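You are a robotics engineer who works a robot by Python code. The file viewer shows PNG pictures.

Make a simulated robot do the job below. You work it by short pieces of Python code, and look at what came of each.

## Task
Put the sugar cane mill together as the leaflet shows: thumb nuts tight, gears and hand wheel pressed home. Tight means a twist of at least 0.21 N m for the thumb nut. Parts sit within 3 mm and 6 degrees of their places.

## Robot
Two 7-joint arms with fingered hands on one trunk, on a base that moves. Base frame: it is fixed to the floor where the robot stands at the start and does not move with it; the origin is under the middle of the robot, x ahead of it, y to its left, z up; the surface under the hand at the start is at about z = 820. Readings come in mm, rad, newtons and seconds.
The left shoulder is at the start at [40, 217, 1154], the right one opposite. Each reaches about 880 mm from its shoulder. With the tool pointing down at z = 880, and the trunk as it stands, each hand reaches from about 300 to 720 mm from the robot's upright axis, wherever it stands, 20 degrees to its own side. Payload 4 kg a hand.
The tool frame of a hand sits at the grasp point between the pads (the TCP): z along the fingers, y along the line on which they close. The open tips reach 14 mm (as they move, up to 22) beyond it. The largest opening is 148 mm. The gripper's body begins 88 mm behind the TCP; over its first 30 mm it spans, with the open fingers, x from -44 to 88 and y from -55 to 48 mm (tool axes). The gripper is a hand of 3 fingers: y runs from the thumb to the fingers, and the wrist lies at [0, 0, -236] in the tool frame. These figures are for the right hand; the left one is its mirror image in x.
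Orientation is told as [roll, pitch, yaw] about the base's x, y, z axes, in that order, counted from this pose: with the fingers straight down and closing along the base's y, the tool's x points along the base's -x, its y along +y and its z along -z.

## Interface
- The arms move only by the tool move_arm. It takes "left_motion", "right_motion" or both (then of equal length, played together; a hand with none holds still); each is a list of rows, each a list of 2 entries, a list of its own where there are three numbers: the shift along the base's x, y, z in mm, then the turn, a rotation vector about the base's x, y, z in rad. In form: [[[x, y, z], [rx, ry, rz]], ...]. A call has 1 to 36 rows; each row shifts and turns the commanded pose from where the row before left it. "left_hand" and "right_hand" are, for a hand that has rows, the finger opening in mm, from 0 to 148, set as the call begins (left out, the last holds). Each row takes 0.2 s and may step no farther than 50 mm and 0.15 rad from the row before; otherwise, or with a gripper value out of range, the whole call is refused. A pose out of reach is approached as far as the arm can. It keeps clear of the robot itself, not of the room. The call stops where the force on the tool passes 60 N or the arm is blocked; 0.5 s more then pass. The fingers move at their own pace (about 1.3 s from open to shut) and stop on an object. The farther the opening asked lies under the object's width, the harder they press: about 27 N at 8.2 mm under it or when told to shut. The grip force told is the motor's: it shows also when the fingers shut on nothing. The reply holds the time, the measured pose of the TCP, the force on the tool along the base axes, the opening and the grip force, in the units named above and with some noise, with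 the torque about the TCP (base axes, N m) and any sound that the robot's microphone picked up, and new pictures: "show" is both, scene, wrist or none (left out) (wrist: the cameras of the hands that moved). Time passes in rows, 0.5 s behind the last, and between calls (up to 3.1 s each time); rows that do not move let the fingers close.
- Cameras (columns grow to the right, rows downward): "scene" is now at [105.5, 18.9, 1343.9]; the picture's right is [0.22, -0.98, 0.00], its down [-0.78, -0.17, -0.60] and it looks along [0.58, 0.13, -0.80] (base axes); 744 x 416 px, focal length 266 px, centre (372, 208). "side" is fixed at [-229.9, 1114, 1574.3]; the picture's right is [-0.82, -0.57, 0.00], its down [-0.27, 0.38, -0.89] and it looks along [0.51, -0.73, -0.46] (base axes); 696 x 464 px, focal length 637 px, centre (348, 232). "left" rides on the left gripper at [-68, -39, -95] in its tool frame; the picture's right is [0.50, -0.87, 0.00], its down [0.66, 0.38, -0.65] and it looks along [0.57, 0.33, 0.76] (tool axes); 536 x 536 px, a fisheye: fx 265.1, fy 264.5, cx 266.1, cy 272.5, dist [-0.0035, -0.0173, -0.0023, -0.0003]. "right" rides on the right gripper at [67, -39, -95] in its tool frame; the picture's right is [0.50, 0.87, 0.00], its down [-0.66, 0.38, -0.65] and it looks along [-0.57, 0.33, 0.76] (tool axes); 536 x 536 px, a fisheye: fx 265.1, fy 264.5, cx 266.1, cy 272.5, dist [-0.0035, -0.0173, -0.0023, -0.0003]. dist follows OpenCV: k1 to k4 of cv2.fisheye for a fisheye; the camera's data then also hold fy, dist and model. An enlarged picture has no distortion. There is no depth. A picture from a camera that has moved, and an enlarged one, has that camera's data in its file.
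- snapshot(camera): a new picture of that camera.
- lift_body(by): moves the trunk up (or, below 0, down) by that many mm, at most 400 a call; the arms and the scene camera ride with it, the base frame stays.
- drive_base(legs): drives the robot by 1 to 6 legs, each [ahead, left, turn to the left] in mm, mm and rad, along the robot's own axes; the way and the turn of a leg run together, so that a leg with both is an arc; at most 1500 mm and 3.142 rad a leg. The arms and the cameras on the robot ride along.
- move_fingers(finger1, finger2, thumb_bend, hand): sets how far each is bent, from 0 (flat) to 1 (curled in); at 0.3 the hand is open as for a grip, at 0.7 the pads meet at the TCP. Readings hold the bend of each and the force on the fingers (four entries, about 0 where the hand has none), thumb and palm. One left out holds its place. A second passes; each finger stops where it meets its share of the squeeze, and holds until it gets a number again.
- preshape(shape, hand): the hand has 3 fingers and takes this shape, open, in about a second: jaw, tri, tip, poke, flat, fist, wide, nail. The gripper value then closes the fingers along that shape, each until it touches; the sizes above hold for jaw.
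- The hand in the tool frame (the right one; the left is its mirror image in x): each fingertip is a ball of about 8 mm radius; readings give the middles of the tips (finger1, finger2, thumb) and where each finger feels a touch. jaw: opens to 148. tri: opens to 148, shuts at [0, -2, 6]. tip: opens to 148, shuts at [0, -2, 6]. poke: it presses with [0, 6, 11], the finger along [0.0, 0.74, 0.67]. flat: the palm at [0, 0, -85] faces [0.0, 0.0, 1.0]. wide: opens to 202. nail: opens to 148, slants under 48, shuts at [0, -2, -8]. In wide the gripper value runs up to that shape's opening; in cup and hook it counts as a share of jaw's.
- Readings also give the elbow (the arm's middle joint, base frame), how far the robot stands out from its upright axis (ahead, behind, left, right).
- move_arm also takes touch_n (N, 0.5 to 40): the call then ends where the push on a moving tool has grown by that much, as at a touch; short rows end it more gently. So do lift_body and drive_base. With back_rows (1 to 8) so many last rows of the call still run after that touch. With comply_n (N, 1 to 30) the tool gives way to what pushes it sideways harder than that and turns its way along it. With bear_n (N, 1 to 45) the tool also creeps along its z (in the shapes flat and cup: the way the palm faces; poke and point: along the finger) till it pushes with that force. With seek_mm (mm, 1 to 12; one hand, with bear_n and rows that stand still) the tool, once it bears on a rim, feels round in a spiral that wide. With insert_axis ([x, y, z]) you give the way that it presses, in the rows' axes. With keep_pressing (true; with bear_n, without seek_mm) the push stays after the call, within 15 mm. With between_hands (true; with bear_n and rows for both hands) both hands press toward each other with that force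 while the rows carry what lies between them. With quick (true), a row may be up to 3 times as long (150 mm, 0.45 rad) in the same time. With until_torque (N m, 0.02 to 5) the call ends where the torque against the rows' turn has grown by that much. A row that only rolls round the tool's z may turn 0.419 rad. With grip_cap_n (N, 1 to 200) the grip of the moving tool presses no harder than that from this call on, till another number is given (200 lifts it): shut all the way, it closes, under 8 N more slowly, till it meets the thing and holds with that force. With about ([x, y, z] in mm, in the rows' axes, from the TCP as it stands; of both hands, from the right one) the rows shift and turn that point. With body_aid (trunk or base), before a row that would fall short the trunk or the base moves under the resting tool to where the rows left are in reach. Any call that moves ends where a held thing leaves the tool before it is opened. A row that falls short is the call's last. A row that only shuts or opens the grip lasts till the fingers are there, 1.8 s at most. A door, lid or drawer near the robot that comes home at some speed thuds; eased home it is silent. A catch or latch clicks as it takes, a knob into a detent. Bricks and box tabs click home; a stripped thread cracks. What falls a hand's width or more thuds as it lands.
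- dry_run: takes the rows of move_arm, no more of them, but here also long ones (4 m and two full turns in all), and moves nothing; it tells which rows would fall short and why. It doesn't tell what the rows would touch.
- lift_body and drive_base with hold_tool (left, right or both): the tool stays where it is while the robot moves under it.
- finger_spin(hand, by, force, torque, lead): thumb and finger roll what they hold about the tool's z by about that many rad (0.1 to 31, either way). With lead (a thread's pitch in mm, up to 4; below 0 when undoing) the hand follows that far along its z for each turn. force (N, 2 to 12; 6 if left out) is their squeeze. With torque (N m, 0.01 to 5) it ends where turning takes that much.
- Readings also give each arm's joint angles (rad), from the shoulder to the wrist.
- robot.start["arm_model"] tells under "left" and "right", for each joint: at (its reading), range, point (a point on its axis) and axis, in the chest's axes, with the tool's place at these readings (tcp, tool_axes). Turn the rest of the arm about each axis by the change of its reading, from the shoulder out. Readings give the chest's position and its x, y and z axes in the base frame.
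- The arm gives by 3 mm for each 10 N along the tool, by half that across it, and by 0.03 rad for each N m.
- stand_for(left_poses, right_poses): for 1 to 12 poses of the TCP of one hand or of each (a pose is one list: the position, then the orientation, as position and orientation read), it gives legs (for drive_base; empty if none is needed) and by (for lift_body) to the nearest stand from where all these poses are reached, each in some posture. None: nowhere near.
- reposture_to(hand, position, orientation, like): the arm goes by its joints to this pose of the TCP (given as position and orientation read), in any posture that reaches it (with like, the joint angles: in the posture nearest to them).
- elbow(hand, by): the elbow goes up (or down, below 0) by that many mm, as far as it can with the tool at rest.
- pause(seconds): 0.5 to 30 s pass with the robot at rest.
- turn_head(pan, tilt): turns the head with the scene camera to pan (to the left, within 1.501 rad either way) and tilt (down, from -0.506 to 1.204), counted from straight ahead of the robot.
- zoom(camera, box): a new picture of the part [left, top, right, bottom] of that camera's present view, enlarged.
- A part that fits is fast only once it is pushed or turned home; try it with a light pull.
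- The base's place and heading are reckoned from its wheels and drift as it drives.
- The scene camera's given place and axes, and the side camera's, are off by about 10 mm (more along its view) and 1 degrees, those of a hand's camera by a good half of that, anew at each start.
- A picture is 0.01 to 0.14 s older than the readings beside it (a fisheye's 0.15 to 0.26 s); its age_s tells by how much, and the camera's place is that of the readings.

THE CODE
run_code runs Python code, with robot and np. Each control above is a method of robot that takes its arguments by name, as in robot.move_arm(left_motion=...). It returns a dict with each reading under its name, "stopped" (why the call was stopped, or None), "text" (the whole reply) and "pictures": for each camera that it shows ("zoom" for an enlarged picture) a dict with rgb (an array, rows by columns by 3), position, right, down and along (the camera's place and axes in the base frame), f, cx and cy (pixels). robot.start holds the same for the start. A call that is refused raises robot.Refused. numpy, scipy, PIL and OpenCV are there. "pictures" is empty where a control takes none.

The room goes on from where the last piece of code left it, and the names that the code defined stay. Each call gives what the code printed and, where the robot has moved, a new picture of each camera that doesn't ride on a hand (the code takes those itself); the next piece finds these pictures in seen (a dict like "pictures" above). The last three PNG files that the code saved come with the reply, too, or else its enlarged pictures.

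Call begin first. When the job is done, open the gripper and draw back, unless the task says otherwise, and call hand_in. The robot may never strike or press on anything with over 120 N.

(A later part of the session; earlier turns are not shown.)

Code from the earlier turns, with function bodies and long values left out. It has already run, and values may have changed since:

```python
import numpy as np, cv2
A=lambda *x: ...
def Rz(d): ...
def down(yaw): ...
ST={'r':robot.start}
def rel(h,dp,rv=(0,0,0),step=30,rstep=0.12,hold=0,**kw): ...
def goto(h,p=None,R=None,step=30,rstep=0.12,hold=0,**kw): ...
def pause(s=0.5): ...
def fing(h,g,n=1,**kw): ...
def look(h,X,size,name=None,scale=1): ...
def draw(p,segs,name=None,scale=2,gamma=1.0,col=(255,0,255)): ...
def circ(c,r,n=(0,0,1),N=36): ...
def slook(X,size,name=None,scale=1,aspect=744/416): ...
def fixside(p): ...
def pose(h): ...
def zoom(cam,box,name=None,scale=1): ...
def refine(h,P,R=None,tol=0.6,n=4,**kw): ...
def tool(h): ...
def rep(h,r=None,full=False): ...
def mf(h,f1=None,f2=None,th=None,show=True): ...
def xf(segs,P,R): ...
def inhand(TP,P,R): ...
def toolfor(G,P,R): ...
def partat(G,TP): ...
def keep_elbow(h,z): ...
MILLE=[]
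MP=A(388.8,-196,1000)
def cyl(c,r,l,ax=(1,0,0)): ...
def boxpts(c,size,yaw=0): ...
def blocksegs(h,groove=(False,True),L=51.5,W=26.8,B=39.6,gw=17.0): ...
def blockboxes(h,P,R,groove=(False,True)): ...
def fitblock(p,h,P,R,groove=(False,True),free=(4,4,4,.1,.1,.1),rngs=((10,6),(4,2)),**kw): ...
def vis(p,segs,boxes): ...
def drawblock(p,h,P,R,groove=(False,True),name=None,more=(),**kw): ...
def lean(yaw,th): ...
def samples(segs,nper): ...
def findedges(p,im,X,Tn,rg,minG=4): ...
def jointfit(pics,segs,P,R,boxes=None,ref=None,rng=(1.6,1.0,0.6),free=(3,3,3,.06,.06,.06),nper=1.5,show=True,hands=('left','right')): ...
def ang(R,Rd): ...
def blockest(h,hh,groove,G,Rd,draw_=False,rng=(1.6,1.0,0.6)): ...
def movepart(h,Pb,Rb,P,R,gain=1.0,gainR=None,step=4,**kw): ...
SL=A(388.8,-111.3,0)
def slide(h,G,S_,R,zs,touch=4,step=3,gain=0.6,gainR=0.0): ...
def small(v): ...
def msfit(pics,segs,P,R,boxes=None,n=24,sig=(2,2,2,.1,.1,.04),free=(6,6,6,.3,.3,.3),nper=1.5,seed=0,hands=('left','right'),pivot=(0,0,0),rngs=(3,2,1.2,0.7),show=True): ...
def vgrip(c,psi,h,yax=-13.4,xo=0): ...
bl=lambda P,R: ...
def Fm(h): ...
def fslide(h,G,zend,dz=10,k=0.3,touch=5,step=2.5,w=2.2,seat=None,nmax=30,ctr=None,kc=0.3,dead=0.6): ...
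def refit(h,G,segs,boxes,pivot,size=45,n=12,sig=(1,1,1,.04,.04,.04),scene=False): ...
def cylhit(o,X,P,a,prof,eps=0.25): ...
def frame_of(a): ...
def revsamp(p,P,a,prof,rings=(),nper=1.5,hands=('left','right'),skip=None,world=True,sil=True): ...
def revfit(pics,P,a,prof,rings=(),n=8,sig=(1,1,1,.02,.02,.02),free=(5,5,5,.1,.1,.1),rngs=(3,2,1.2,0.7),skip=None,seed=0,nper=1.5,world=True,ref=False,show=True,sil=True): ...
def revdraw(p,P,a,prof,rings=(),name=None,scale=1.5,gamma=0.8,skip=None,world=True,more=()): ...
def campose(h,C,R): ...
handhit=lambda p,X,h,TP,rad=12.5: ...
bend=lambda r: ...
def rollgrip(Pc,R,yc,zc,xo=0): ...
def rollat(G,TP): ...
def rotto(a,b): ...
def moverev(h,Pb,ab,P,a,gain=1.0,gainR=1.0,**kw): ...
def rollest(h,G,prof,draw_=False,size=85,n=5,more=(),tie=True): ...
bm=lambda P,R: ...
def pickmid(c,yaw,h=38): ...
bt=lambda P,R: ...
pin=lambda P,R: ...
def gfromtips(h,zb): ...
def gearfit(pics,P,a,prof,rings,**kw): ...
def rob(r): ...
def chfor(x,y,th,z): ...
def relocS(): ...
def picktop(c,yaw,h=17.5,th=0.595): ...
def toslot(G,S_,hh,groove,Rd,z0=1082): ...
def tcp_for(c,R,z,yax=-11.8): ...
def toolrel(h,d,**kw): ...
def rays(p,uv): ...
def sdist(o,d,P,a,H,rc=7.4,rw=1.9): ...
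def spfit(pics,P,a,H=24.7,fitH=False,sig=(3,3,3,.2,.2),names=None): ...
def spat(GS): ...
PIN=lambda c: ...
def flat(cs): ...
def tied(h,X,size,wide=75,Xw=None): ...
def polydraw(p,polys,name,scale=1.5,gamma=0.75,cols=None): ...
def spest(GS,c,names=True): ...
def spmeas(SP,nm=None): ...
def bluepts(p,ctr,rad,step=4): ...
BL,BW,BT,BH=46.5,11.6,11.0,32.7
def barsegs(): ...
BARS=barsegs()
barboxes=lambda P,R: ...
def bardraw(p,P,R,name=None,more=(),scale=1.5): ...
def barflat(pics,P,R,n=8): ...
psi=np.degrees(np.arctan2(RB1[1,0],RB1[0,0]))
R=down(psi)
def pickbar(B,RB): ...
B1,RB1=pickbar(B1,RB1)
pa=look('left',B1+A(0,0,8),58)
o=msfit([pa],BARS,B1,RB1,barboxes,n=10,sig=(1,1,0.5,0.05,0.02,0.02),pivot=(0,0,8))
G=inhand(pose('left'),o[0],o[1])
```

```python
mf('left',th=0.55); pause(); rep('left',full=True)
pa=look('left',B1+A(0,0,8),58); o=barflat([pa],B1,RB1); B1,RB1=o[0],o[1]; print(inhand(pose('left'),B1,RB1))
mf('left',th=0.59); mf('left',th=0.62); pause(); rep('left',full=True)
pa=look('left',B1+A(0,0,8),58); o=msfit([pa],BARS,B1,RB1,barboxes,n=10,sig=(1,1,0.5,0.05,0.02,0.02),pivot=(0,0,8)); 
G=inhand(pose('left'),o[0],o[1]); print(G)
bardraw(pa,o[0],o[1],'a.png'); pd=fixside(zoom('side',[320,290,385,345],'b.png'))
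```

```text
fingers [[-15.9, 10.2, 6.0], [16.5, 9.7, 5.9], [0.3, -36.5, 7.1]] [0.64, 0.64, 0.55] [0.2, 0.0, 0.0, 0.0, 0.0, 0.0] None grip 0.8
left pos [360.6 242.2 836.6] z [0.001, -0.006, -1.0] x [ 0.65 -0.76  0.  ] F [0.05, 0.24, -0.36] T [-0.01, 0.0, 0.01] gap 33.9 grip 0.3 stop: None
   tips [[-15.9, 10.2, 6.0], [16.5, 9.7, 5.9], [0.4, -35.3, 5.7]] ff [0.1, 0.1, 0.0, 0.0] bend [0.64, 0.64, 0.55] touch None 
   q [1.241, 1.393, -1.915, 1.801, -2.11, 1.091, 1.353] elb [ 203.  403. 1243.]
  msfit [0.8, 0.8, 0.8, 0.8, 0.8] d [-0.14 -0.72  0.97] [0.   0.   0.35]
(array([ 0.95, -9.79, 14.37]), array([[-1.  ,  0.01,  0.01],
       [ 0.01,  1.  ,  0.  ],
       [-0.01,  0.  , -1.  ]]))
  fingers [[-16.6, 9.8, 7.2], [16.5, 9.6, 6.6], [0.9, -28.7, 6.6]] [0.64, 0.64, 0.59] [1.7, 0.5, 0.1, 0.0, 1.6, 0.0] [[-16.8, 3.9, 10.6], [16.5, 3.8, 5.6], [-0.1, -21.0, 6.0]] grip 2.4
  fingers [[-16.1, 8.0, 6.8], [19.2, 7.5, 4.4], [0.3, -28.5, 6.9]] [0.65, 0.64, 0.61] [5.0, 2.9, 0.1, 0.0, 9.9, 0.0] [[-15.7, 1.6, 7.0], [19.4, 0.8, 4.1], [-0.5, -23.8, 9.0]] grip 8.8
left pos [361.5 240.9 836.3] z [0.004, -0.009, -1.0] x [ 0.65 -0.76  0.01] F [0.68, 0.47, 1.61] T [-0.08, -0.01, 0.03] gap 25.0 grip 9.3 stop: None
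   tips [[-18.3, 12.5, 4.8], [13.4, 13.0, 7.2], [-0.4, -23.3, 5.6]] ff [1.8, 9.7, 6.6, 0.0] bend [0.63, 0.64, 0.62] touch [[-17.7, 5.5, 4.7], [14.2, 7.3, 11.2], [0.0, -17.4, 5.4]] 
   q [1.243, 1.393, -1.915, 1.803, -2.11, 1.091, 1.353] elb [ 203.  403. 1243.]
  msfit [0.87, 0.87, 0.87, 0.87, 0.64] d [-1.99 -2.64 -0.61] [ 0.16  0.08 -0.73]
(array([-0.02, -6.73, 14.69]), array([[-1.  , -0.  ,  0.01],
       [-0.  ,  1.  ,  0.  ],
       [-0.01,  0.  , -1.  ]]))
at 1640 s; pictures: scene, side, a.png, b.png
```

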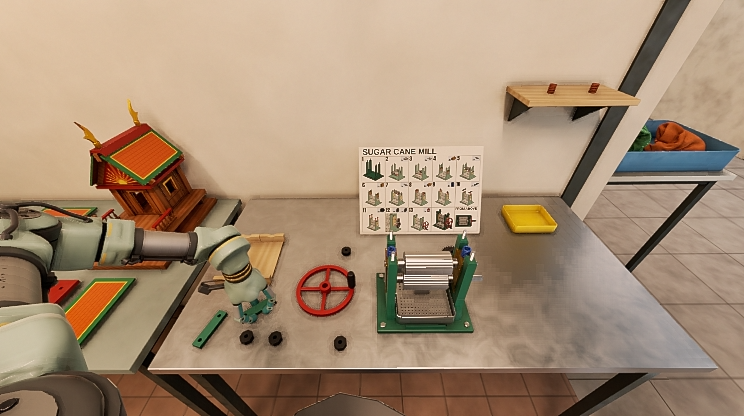

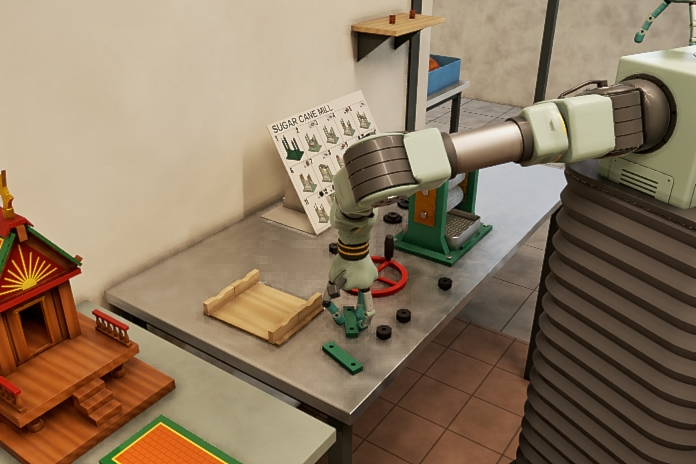

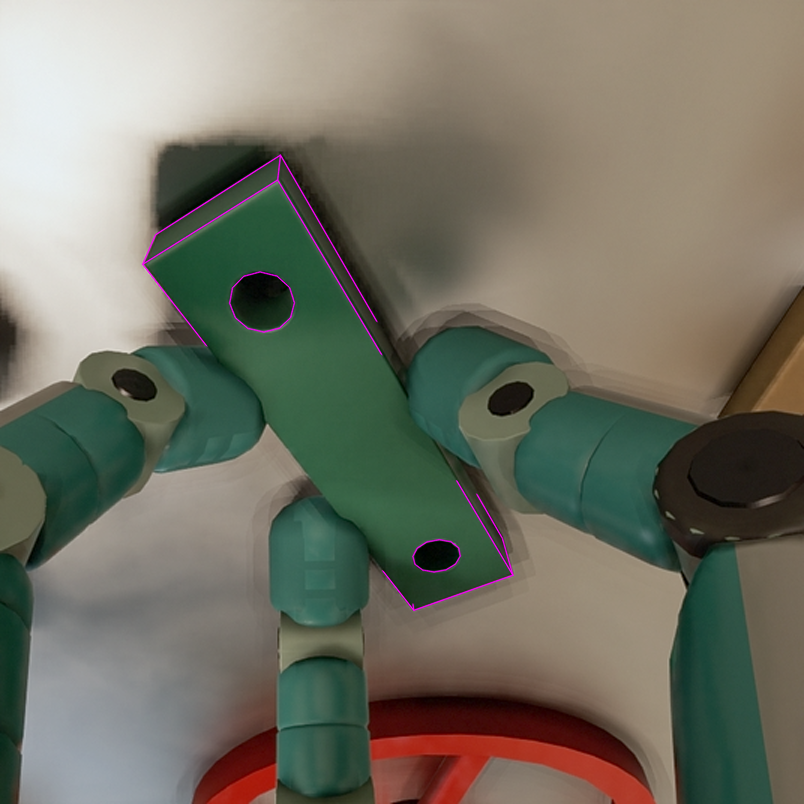

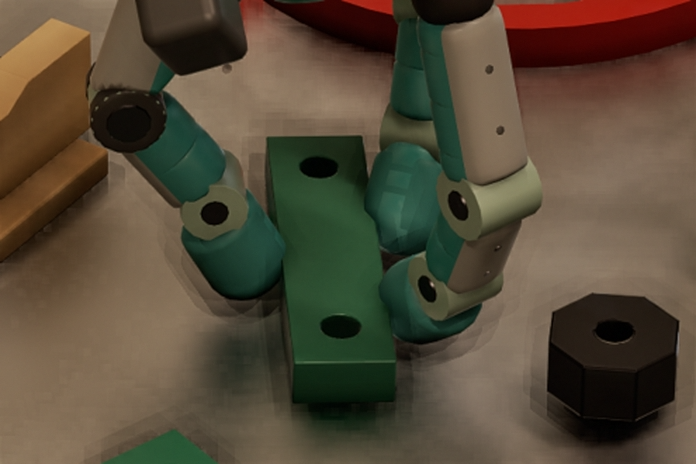

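```python
def ft(h='left'):
    r=ST['r']; print('  ',r[h+'_fingertips'],[r[h+'_finger forces'][i] for i in(0,1,4)],r[h+'_grip_force'],Fm(h).round(1))
for i in range(3): pause(); ft()
rel('left',(0,0,8),step=2); ft()
for i in range(4): pause(); ft()
Pb,Rb,G,pics=refit('left',G,BARS,barboxes,(0,0,8),size=58,n=8); print(Pb,G)
bardraw(pics[0],Pb,Rb,'a.png'); pd=fixside(zoom('side',[320,290,385,345],'b.png'))
```

```text
[[-16.7, 9.5, 5.4], [15.8, 10.8, 6.8], [-0.2, -25.9, 5.1]] [3.8, 4.3, 7.8] 7.8 [ 0.  -0.6  1.9]
   [[-15.9, 10.7, 6.6], [22.6, 10.8, 6.0], [0.2, -24.6, 8.2]] [4.8, 4.0, 10.3] 9.0 [0.1 1.2 4. ]
   [[-16.6, 11.0, 5.8], [17.5, 11.0, 7.0], [0.4, -25.6, 6.6]] [2.2, 1.8, 3.6] 4.3 [0.2 0.4 2.3]
   [[-17.6, 11.4, 7.5], [22.7, 12.2, 8.1], [0.7, -24.0, 7.1]] [5.3, 4.9, 10.1] 9.6 [ 1.   0.  -1.6]
   [[-17.4, 11.1, 5.7], [20.2, 10.8, 7.3], [-0.3, -26.4, 6.5]] [1.9, 2.3, 4.3] 4.1 [ 0.  -0.4 -1.5]
   [[-16.6, 9.9, 5.0], [20.3, 9.8, 6.9], [-0.4, -25.0, 5.8]] [5.0, 4.6, 9.4] 8.7 [ 0.   0.3 -1.6]
   [[-17.5, 10.8, 6.9], [20.3, 9.8, 6.9], [-0.2, -25.4, 7.2]] [2.6, 4.2, 6.8] 7.1 [-0.2  0.  -1.7]
   [[-17.7, 12.3, 7.1], [18.7, 12.2, 8.0], [0.1, -23.7, 6.0]] [5.1, 5.5, 10.5] 10.3 [-0.1  0.1 -1.7]
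  msfit [0.83, 0.83, 0.83, 0.83, 0.83] d [-0.38  0.52 -1.63] [ 5.77 -2.04  0.55]
[365.89 246.85 826.28] (array([-1.09, -7.52, 16.27]), array([[-1.  ,  0.01,  0.07],
       [ 0.01,  1.  ,  0.1 ],
       [-0.06,  0.1 , -0.99]]))
at 1645 s; pictures: scene, side, a.png, b.png
```

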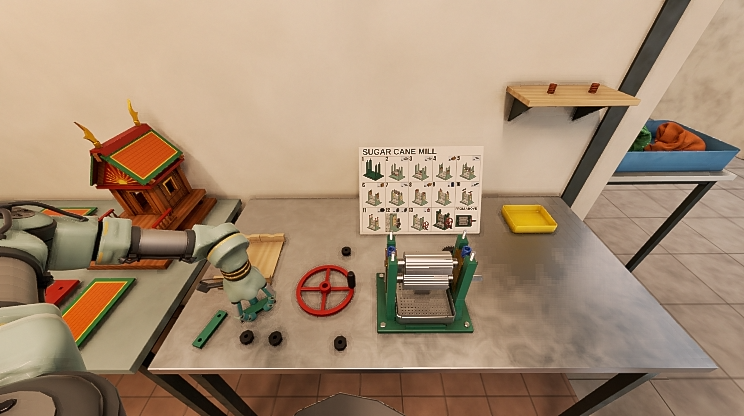

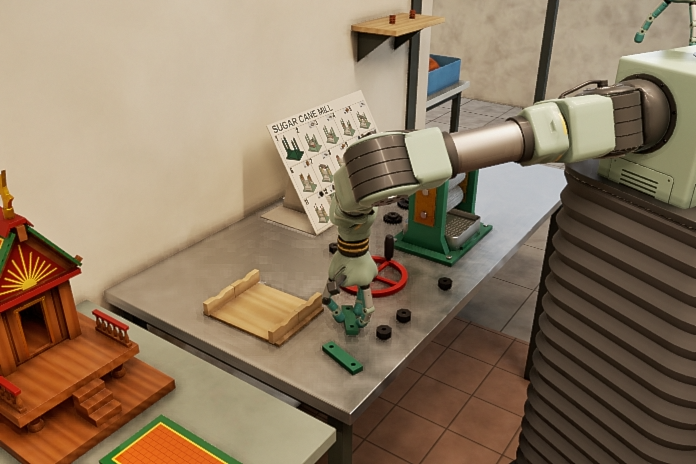

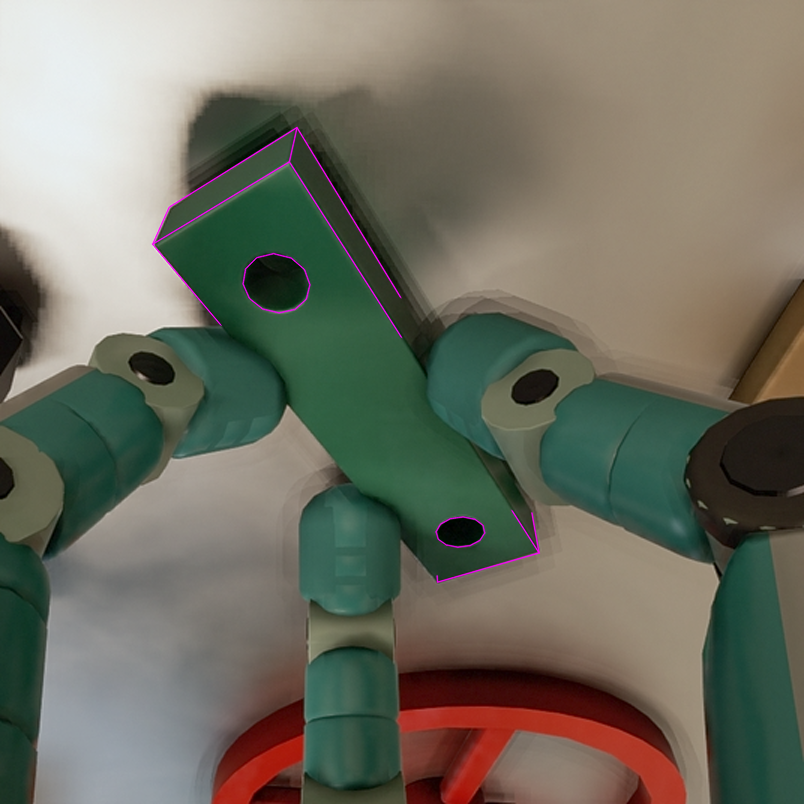

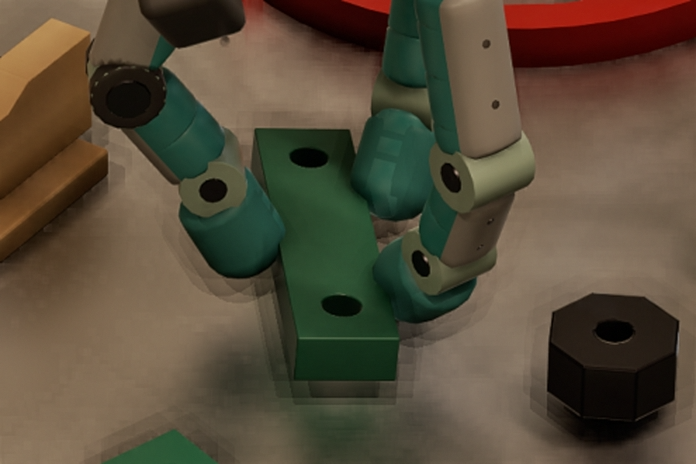

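```python
r=rel('left',(0,0,-9),step=1.5,touch_n=2.5); pause(); ft(); rep('left')
mf('left',0.60,0.60,0.54); pause(); ft(); rep('left')
pa=look('left',B1+A(0,0,8),58); o=barflat([pa],A(Pb[0],Pb[1],820.6),RB1,n=14); B1,RB1=o[0],o[1]; print(B1,inhand(pose('left'),B1,RB1))
i=bardraw(pa,B1,RB1,'a.png')
```

```text
>> stopped in row 6 (left hand): the force on the tool changed by as much as was asked; the commanded pose now lies on the row's line, as far along as the tool got
   [[-17.8, 9.4, 6.4], [17.4, 10.5, 7.5], [0.0, -26.1, 5.6]] [5.2, 4.8, 10.1] 10.5 [ 0.1  0.1 -1.4]
left pos [360.2 242.6 839.3] z [-0.0, -0.006, -1.0] x [ 0.65 -0.76  0.  ] F [0.14, 0.07, -1.36] T [-0.03, -0.01, -0.01] gap 24.0 grip 10.5 stop: None
  fingers [[-23.1, 12.7, 4.7], [24.0, 14.3, 6.8], [-0.1, -37.6, 6.1]] [0.6, 0.59, 0.54] [0.0, 0.1, 0.0, 0.0, 0.0, 0.0] None grip 0.1
   [[-23.1, 12.7, 4.7], [24.0, 14.3, 6.8], [-0.5, -36.9, 6.5]] [0.0, 0.0, 0.0] 0.1 [ 0.3 -0.2  0. ]
left pos [360.1 242.1 839.5] z [-0.0, -0.006, -1.0] x [ 0.65 -0.76  0.  ] F [0.3, -0.22, 0.03] T [-0.02, 0.0, 0.0] gap 40.5 grip 0.1 stop: None
  msfit [0.8, 0.8, 0.8, 0.8, 0.8] d [1.19 2.01 1.6 ] [ 0.    0.   -1.61]
[367.08 248.86 822.2 ] (array([-0.63, -9.73, 17.26]), array([[-1.  , -0.02,  0.  ],
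       [-0.02,  1.  ,  0.  ],
       [-0.  ,  0.  , -1.  ]]))
at 1649 s; pictures: scene, side, a.png
```

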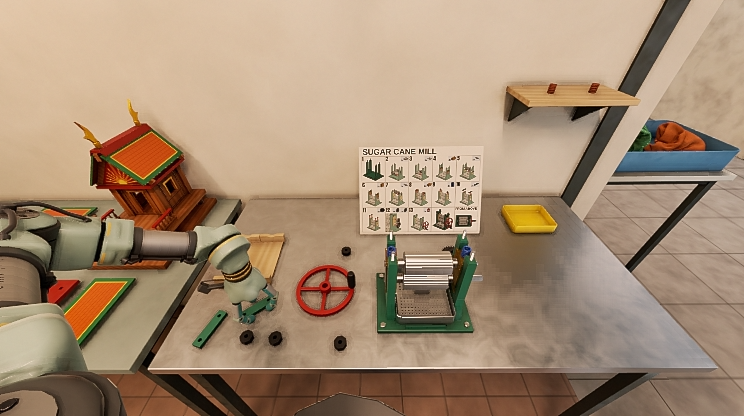

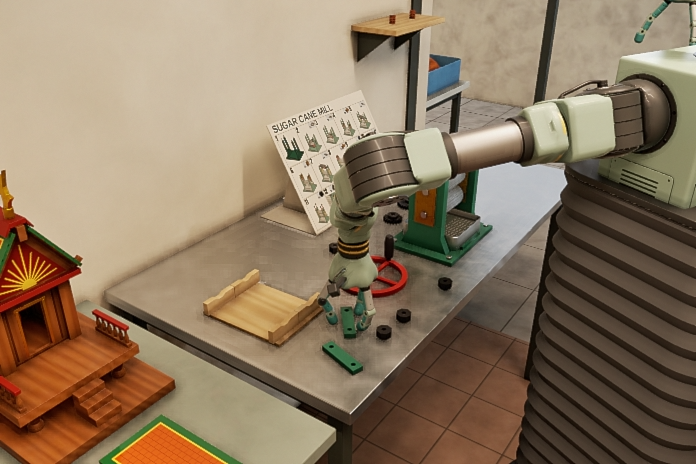

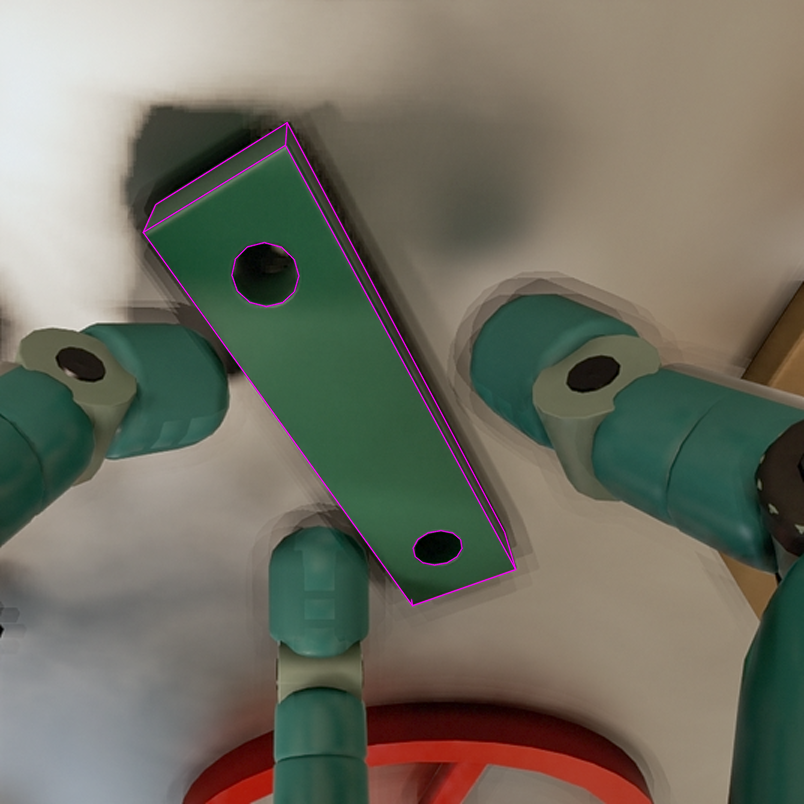

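```python
fing('left',50,n=2); pause(); ft()
g=inhand(pose('left'),B1,RB1)[0]
P,R=pose('left'); psi=np.degrees(np.arctan2(RB1[1,0],RB1[0,0])); print(psi)
goto('left',P+R@A(g[0],g[1]+6.0,0),down(psi),step=2)
r=rel('left',(0,0,-7),step=1,touch_n=1.5); pause(); ft(); rep('left')
rel('left',(0,0,0.6))
fing('left',10,n=3,grip_cap_n=10); ft()
for i in range(4): pause(); ft()
rep('left',full=True)
pa=look('left',B1+A(0,0,8),58); o=msfit([pa],BARS,B1,RB1,barboxes,n=10,sig=(1,1,0.5,0.05,0.02,0.02),pivot=(0,0,8)); 
G=inhand(pose('left'),o[0],o[1]); print(G)
i=bardraw(pa,o[0],o[1],'a.png')
```

```text
[[-28.8, 16.9, 6.1], [29.6, 15.9, 5.7], [0.8, -32.4, 6.8]] [0.0, 0.0, 0.0] 0.0 [-0.1 -0.1 -0.1]
129.8233695415901
   >> stopped in row 6 (left hand): the force on the tool changed by as much as was asked; the commanded pose now lies on the row's line, as far along as the tool got
   [[-28.6, 15.9, 5.8], [28.6, 15.6, 5.5], [0.8, -32.4, 6.8]] [0.0, 0.8, 0.0] 0.0 [0.1 0.1 0.7]
left pos [362.9 243.9 835.4] z [-0.002, -0.001, -1.0] x [ 0.64 -0.77  0.  ] F [0.13, 0.1, 0.71] T [-0.02, -0.03, -0.02] gap 50.5 grip 0.0 stop: None
   [[-13.8, 10.5, 4.9], [14.0, 11.0, 3.2], [-0.4, -23.9, 5.4]] [5.8, 5.9, 11.3] 9.6 [0.2 0.  0.4]
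   [[-14.7, 9.2, 3.2], [13.6, 10.1, 4.1], [-0.9, -25.1, 6.0]] [5.6, 6.5, 12.0] 10.1 [-0.3  0.3  0.3]
   [[-12.4, 10.0, 3.7], [10.9, 9.2, 3.3], [-0.9, -25.1, 6.0]] [4.3, 4.4, 9.1] 10.0 [-0.1  0.5  0. ]
   [[-11.8, 10.4, 3.3], [10.9, 9.2, 3.3], [-0.9, -25.1, 6.0]] [4.6, 5.0, 10.0] 10.1 [ 0.6 -0.4  0.1]
   [[-11.8, 10.4, 3.3], [10.9, 9.2, 3.3], [-0.9, -25.1, 6.0]] [4.7, 5.2, 10.2] 9.8 [-0.1 -0.  -0.2]
left pos [363.1 243.3 836. ] z [-0.001, 0.002, -1.0] x [ 0.64 -0.77 -0.  ] F [-0.14, -0.01, -0.18] T [-0.03, 0.02, 0.0] gap 30.1 grip 9.8 stop: None
   tips [[-11.8, 10.4, 3.3], [10.9, 9.2, 3.3], [-0.9, -25.1, 6.0]] ff [4.7, 5.2, 10.2, 0.1] bend [0.67, 0.68, 0.61] touch [[-11.8, 3.9, 2.6], [11.3, 4.0, 3.5], [0.4, -20.4, 5.8]] 
   q [1.236, 1.389, -1.906, 1.789, -2.108, 1.103, 1.323] elb [ 207.  405. 1242.]
  msfit [0.84, 0.84, 0.84, 0.84, 0.84] d [1.35 0.03 0.23] [-1.6   2.67 -0.15]
(array([-0.89, -7.2 , 13.56]), array([[-1.  , -0.  ,  0.01],
       [-0.  ,  1.  , -0.05],
       [-0.01, -0.05, -1.  ]]))
at 1657 s; pictures: scene, side, a.png
```

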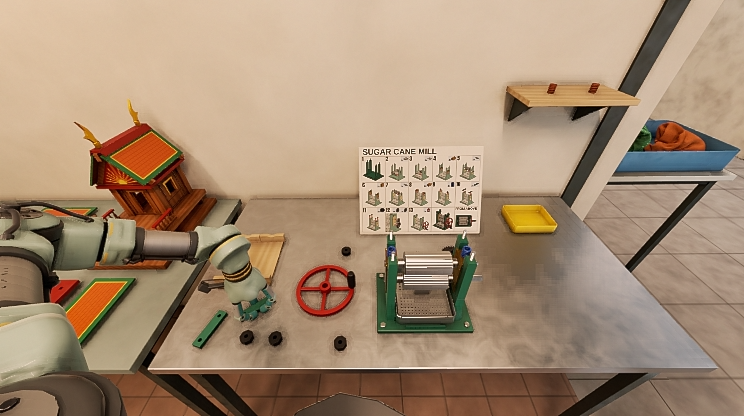

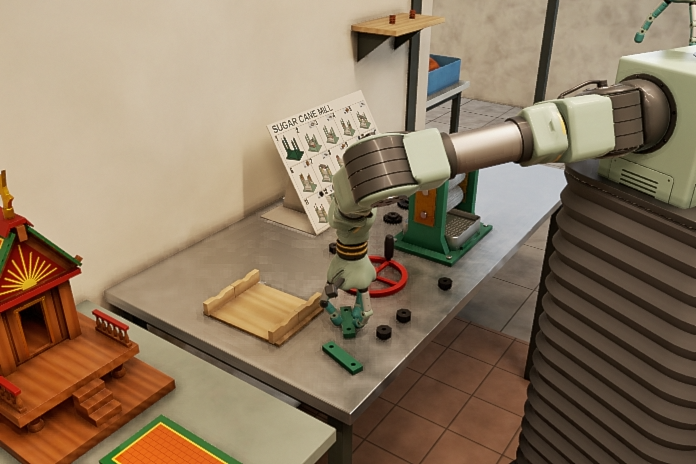

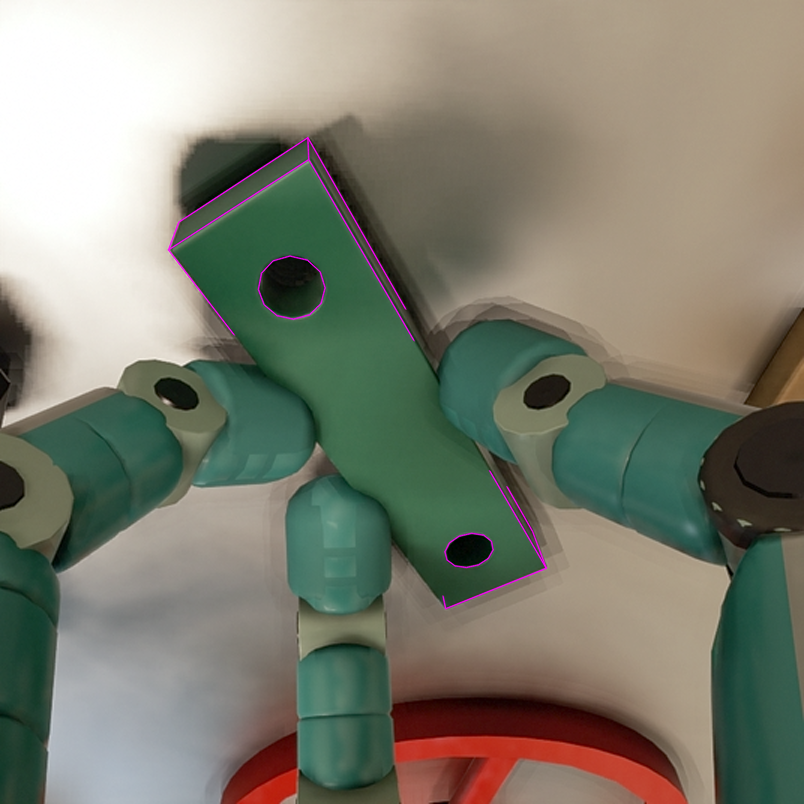

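```python
fing('left',50,n=2,grip_cap_n=200); pause(); ft()
pa=look('left',B1+A(0,0,8),58); o=barflat([pa],B1,RB1,n=10); B1,RB1=o[0],o[1]; g=inhand(pose('left'),B1,RB1)[0]; print(B1,g)
rel('left',(0,0,3)); mf('left',th=0.48); 
P,R=pose('left'); psi=np.degrees(np.arctan2(RB1[1,0],RB1[0,0])); print(psi)
goto('left',P+R@A(g[0],g[1]+19,0),down(psi),step=3)
mf('left',0.70,0.70,None); 
r=rel('left',(0,0,-7),step=1,touch_n=1.5); pause(); ft(); rep('left',full=True)
rel('left',(0,0,0.8)); pause()
pa=look('left',B1+A(0,0,8),58); o=barflat([pa],B1,RB1,n=10); B1,RB1=o[0],o[1]; g=inhand(pose('left'),B1,RB1)[0]; print(B1,g)
toolrel('left',(g[0],g[1]+15.0,0),step=1.5); pause(); ft()
pa=look('left',B1+A(0,0,8),58); o=barflat([pa],B1,RB1,n=10); B1,RB1=o[0],o[1]; g=inhand(pose('left'),B1,RB1)[0]; print(B1,g)
i=bardraw(pa,B1,RB1,'a.png')
```

```text
[[-28.5, 16.4, 5.8], [27.8, 17.8, 6.1], [-0.5, -32.8, 6.0]] [0.1, 0.0, 0.0] 0.0 [-0.2 -0.3  0.3]
  msfit [0.84, 0.84, 0.84, 0.84, 0.84] d [ 1.64  0.03 -0.94] [ 0.    0.   -0.12]
[368.72 248.89 821.26] [-0.71 -7.91 15.14]
  fingers [[-28.5, 16.4, 5.8], [27.8, 17.8, 6.1], [0.1, -48.9, 5.7]] [0.57, 0.57, 0.48] [0.0, 0.1, 0.0, 0.0, 0.0, 0.1] None grip 0.1
129.70646087539197
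  fingers [[-8.1, 3.9, 5.8], [7.4, 3.9, 5.9], [0.1, -48.9, 5.7]] [0.69, 0.7, 0.48] [0.1, 0.1, 0.1, 0.1, 0.0, 0.0] None grip 0.0
   >> stopped in row 6 (left hand): the force on the tool changed by as much as was asked; the commanded pose now lies on the row's line, as far along as the tool got
   [[-6.4, 4.1, 5.7], [7.4, 3.9, 5.9], [0.1, -48.9, 5.7]] [0.0, 0.0, 0.0] 0.1 [-0.2 -0.1  0.8]
left pos [354.  237.9 835.4] z [-0.001, 0.002, -1.0] x [ 0.64 -0.77 -0.  ] F [-0.25, -0.14, 0.82] T [-0.01, -0.02, 0.01] gap 38.4 grip 0.1 stop: None
   tips [[-6.4, 4.1, 5.7], [7.4, 3.9, 5.9], [0.1, -48.9, 5.7]] ff [0.0, 0.0, 0.0, 0.0] bend [0.7, 0.7, 0.48] touch None 
   q [1.225, 1.393, -1.902, 1.831, -2.143, 1.107, 1.37] elb [ 203.  404. 1242.]
  msfit [0.73, 0.73, 0.73, 0.73, 0.73] d [0.15 1.27 0.26] [0.   0.   0.03]
[368.88 250.16 821.52] [  0.19 -19.31  13.88]
   [[-8.2, 4.0, 5.8], [7.4, 3.9, 5.9], [0.1, -48.9, 5.7]] [0.1, 0.1, 0.0] 0.0 [-0.2 -0.2  1.3]
  msfit [0.75, 0.75, 0.75, 0.75, 0.75] d [ 1.31 -0.84 -0.25] [0.   0.   0.31]
[370.18 249.32 821.27] [  0.14 -15.72  14.23]
at 1667 s; pictures: scene, side, a.png
```

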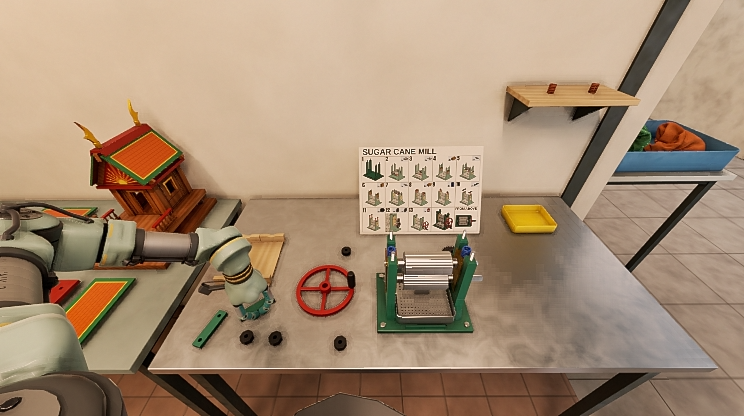

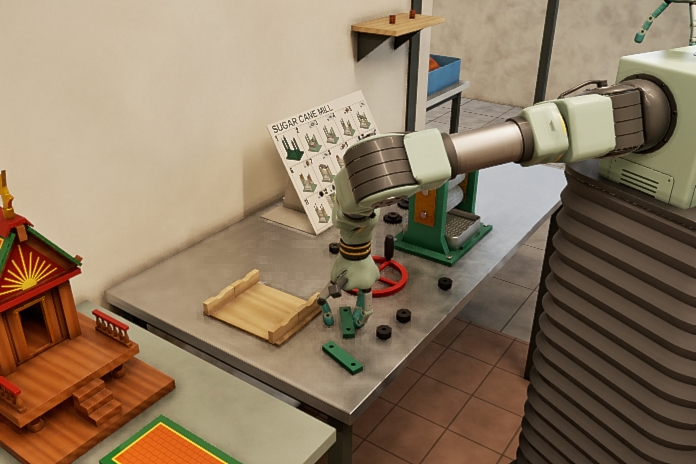

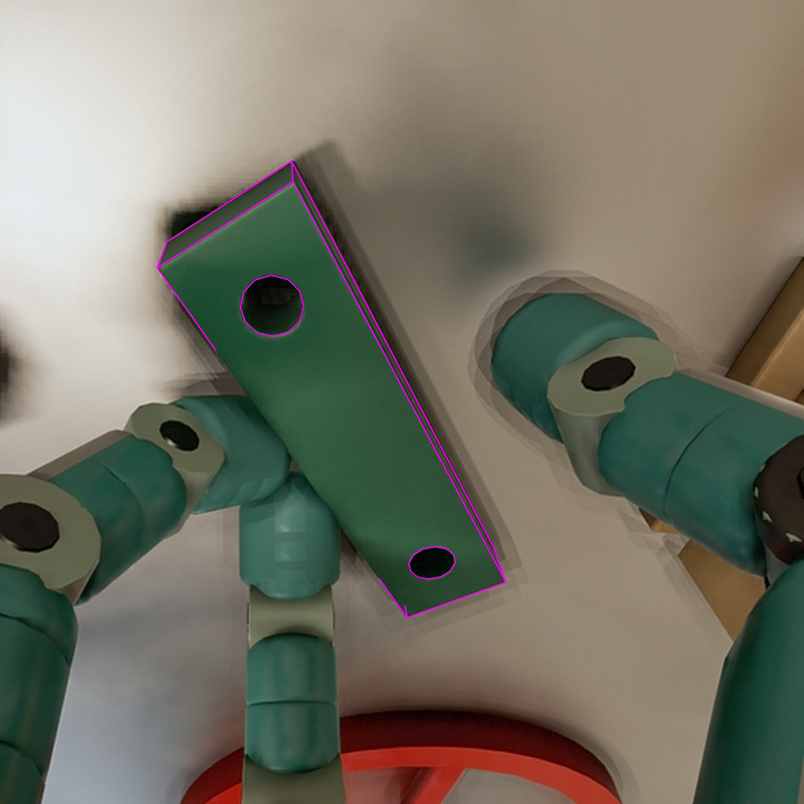

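```python
mf('left',th=0.545); mf('left',th=0.575); ft(); mf('left',th=0.60)
for i in range(3): pause(); ft()
rel('left',(0,0,6),step=2); ft()
for i in range(4): pause(); ft()
G=inhand(pose('left'),B1+A(0,0,5),RB1); G=(A(0,-13.6,14.3),G[1])
Pb,Rb,G,pics=refit('left',G,BARS,barboxes,(0,0,8),size=58,n=10); print(Pb,G)
bardraw(pics[0],Pb,Rb,'a.png'); pd=fixside(zoom('side',[320,290,385,345],'b.png'))
```

```text
fingers [[-8.2, 4.0, 5.8], [7.4, 3.9, 5.9], [0.7, -37.7, 6.1]] [0.69, 0.7, 0.54] [0.0, 0.0, 0.1, 0.1, 0.1, 0.0] None grip 0.1
  fingers [[-6.4, 4.0, 5.5], [7.7, 3.4, 5.5], [-0.2, -32.6, 5.7]] [0.7, 0.7, 0.56] [5.1, 2.9, 0.0, 0.0, 5.2, 0.0] [[-6.2, 0.2, 8.8], [7.2, -1.2, 6.1], [-0.6, -25.9, 4.5]] grip 6.5
   [[-6.4, 4.0, 5.5], [7.7, 3.4, 5.5], [-0.2, -32.6, 5.7]] [5.1, 2.9, 5.2] 6.5 [-0.1  0.5  0.9]
  fingers [[-3.8, 1.8, 7.1], [9.6, -0.4, 5.8], [0.3, -33.8, 5.4]] [0.71, 0.7, 0.55] [7.1, 9.4, 0.0, 0.1, 12.1, 0.0] [[-4.3, -4.4, 6.0], [8.5, -2.9, 9.0], [1.0, -29.6, 5.9]] grip 14.1
   [[-9.7, 10.5, 7.3], [4.0, 11.9, 6.6], [-0.4, -23.1, 4.2]] [6.7, 4.8, 8.5] 9.8 [0.8 0.1 2.2]
   [[-10.6, 5.4, 6.3], [5.2, 7.7, 4.9], [0.2, -28.2, 6.0]] [11.4, 7.2, 14.9] 16.2 [-0.5 -1.1  1.2]
   [[-10.6, 5.4, 6.3], [5.2, 7.7, 4.9], [0.2, -28.2, 6.0]] [11.3, 7.1, 15.0] 16.9 [-1.2 -0.2  0.9]
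   [[-10.6, 5.4, 6.3], [5.2, 7.7, 4.9], [0.2, -28.2, 6.0]] [9.0, 6.8, 15.1] 15.6 [-0.6 -0.1 -1.7]
   [[-10.6, 5.4, 6.3], [5.2, 7.7, 4.9], [0.2, -28.2, 6.0]] [9.0, 6.9, 15.1] 15.4 [-0.3 -0.  -1.2]
   [[-10.6, 5.4, 6.3], [5.2, 7.7, 4.9], [0.2, -28.2, 6.0]] [9.0, 6.9, 15.1] 15.4 [ 0.   0.1 -1.2]
   [[-10.6, 5.4, 6.3], [5.2, 7.7, 4.9], [0.2, -28.2, 6.0]] [9.0, 6.9, 15.2] 15.0 [-0.   0.6 -1.4]
   [[-10.6, 5.4, 6.3], [5.2, 7.7, 4.9], [0.2, -28.2, 6.0]] [9.0, 6.9, 15.2] 15.5 [-0.1 -0.3 -1.4]
  msfit [0.84, 0.84, 0.84, 0.84, 0.42] d [-2.09 -0.07  1.07] [ 0.67 -0.73 -5.27]
[366.74 250.22 828.51] (array([ -1.29, -12.08,  13.23]), array([[-1.  , -0.09, -0.  ],
       [-0.09,  1.  ,  0.02],
       [ 0.  ,  0.02, -1.  ]]))
at 1675 s; pictures: scene, side, a.png, b.png
```

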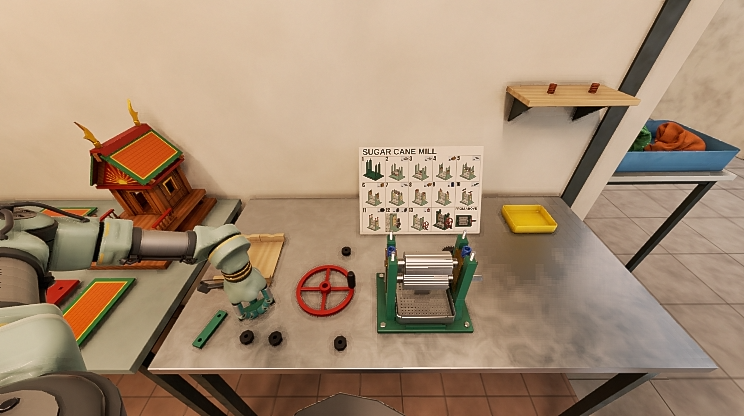

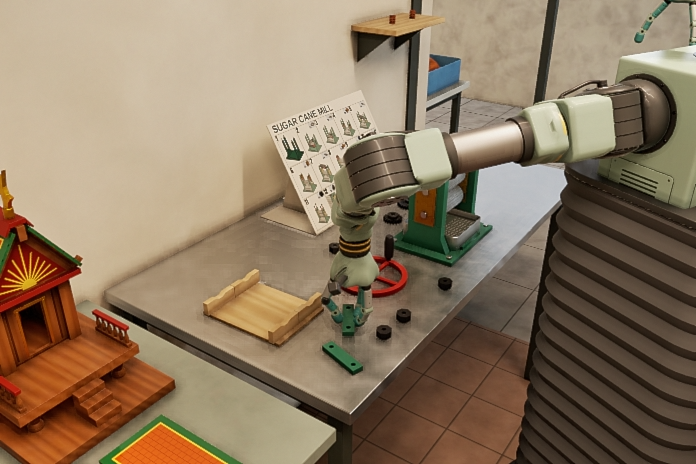

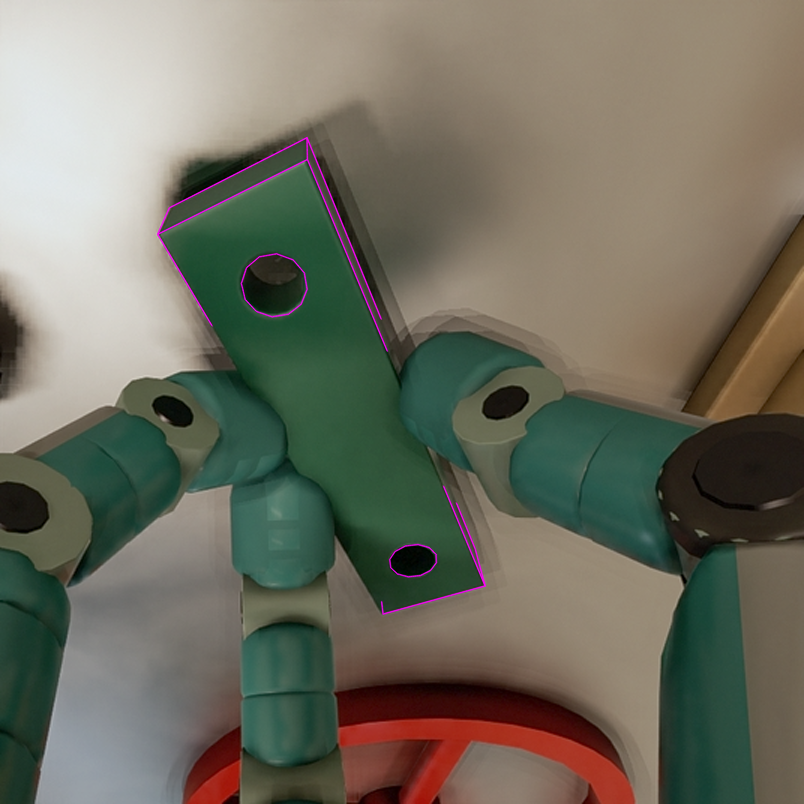

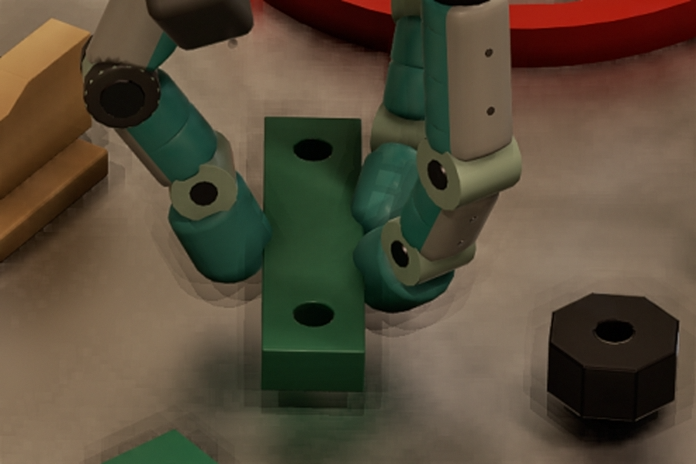

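```python
rel('left',(0,0,140),step=15); ft()
goto('left',A(380,80,1110),down(155),step=18,rstep=0.09); ft()
Rd=Rz(180.1)
Pt,Rt=toolfor(G,SL+A(0,0,1085),Rd)
goto('left',Pt,Rt,step=15,rstep=0.09); pause(); rep('left'); ft()
def barest(G,Rd,draw_=True,rng=(2.5,1.6,1.0,0.6)):
    pause(); Pb,Rb=partat(G,tool('left'))
    c=Pb+A(0,0,0)
    pics=[look('left',c,55),look('left',c+A(0,0,-30),95),slook(c+A(0,0,-15),65)]
    o=jointfit(pics,BARS,Pb,Rb,barboxes,rng=rng)
    return o,pics
Pb,Rb,G,pics=refit('left',G,BARS,barboxes,(0,0,8),size=58,n=8); print(Pb,ang(Rb,Rd),G[0])
movepart('left',Pb,Rb,SL+A(0,0,1068),Rd,step=4,touch_n=3)
o,pics=barest(G,Rd); print([type(x) for x in o]); print(o[0],ang(o[1],Rd))
```

```text
[[-10.6, 5.4, 6.3], [5.2, 7.7, 4.9], [0.0, -29.3, 6.0]] [9.1, 7.0, 15.0] 15.3 [-0.7  0.3 -2.6]
   [[-10.6, 5.4, 6.3], [5.2, 7.7, 4.9], [0.0, -29.3, 6.0]] [8.8, 6.9, 15.0] 15.0 [-0.3  0.5 -2. ]
   !! off [ 1.1  -2.95  0.16] [-0.21  0.2  -0.33]
left pos [ 390.1 -120.  1098.2] z [0.002, -0.016, -1.0] x [1.  0.1 0. ] F [0.08, 0.16, -1.66] T [-0.02, 0.0, -0.01] gap 20.3 grip 15.0 stop: None
   [[-10.6, 5.4, 6.3], [5.2, 7.7, 4.9], [0.0, -29.3, 6.0]] [8.7, 7.0, 15.0] 15.0 [ 0.1  0.2 -1.7]
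  msfit [0.74, 0.74, 0.74, 0.73, 0.73] d [-0.57  0.37  1.22] [-4.49  0.84 -1.03]
[ 387.69 -108.83 1086.88] [-4.21  0.77 -0.58] [ -2.01 -11.88  11.99]
  joint [ 390.87 -113.75 1068.46] d [ 1.82 -1.05 -1.22] [ 4.08 -1.25  0.65] cams {'left': [1.0, -1.4, -0.1], 'scene': [1.1, -0.6, 0.4]} n [(203, 'P'), (85, 'M'), (204, 'P'), (164, 'M'), (120, 'P'), (36, 'M')]
[<class 'numpy.ndarray'>, <class 'numpy.ndarray'>, <class 'list'>]
[ 390.87 -113.75 1068.46] [ 4.03 -1.32  0.63]
at 1687 s; pictures: scene, side, 2915_zoom.png, 2916_zoom.png, 2918_zoom.png
```

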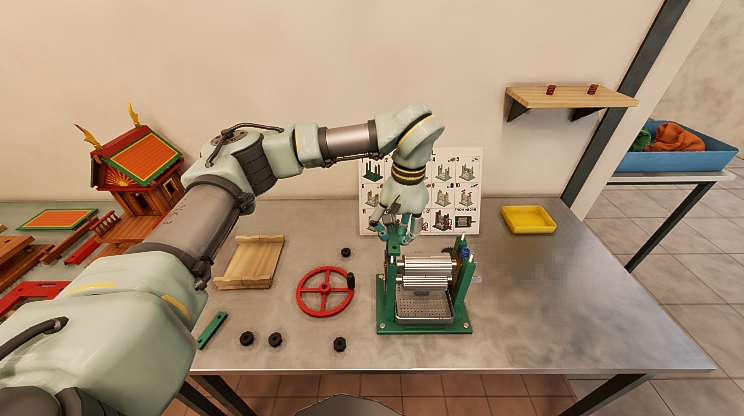

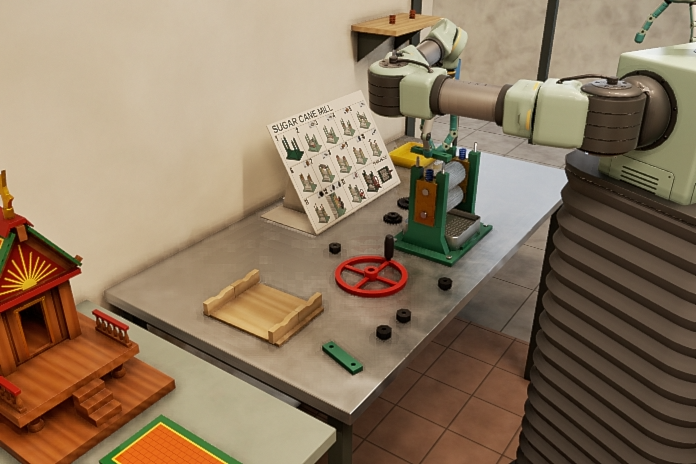

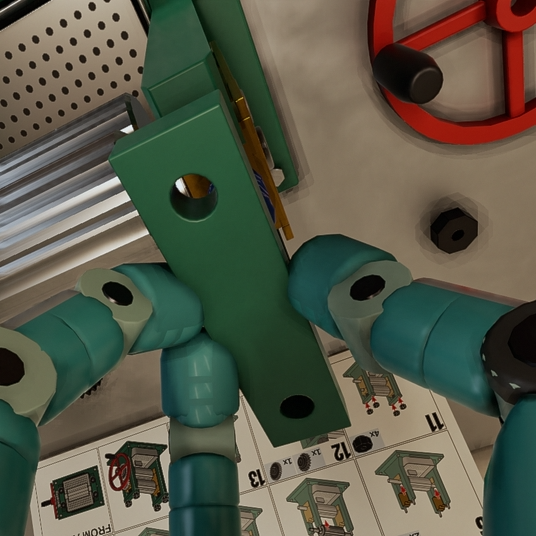

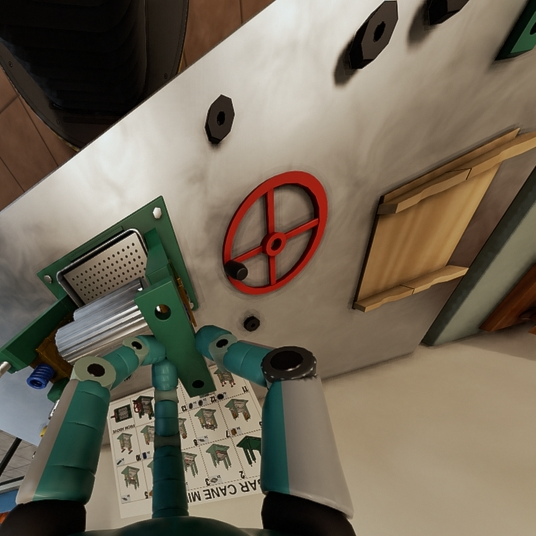

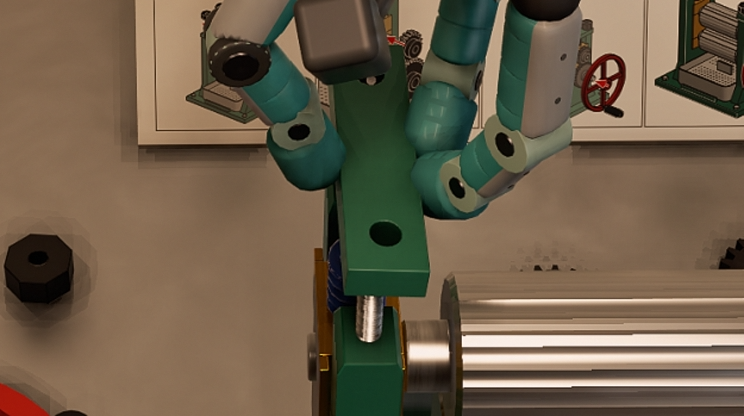

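```python
def barest(G,Rd,draw_=True,rng=(2.5,1.6,1.0,0.6)):
    pause(); Pb,Rb=partat(G,tool('left'))
    pics=[look('left',Pb+A(0,0,3),55),look('left',Pb+A(0,0,-25),62),slook(Pb+A(0,0,-10),60)]
    Pb,Rb,out=jointfit(pics,BARS,Pb,Rb,barboxes,rng=rng)
    print('  bar',Pb,ang(Rb,Rd))
    G=inhand(out[0]['tool'],Pb,Rb)
    if draw_:
        for p,nm in((out[0],'a.png'),(out[2],'b.png')):
            bardraw(p,Pb,Rb,nm,more=vis(p,xf(MILLE,MP,Rz(0.1)),barboxes(Pb,Rb)))
    return Pb,Rb,G,out
Pb,Rb,out=o; G=inhand(out[0]['tool'],Pb,Rb); print(G)
movepart('left',Pb,Rb,SL+A(0,0,1065),Rd,step=3,touch_n=3)
Pb,Rb,G,out=barest(G,Rd); print(G); ft()
```

```text
(array([ -1.25, -12.15,  13.22]), array([[-1.  , -0.1 , -0.01],
       [-0.1 ,  1.  ,  0.01],
       [ 0.01,  0.01, -1.  ]]))
  joint [ 389.62 -113.53 1066.8 ] d [ 0.67 -2.06  0.4 ] [-3.68  0.86 -0.7 ] cams {'left': [1.1, -1.7, -0.7], 'scene': [1.3, -0.5, 0.6]} n [(203, 'P'), (70, 'M'), (202, 'P'), (91, 'M'), (124, 'P'), (19, 'M')]
  bar [ 389.62 -113.53 1066.8 ] [-3.52  0.71 -0.94]
(array([ -1.8 , -11.86,  12.25]), array([[-0.99, -0.11,  0.01],
       [-0.11,  0.99, -0.05],
       [-0.01, -0.05, -1.  ]]))
   [[-10.6, 5.4, 6.3], [5.2, 7.7, 4.9], [0.0, -29.3, 6.0]] [8.8, 7.0, 15.0] 15.4 [ 0.1 -0.1 -1.8]
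at 1689 s; pictures: scene, side, a.png, b.png
```

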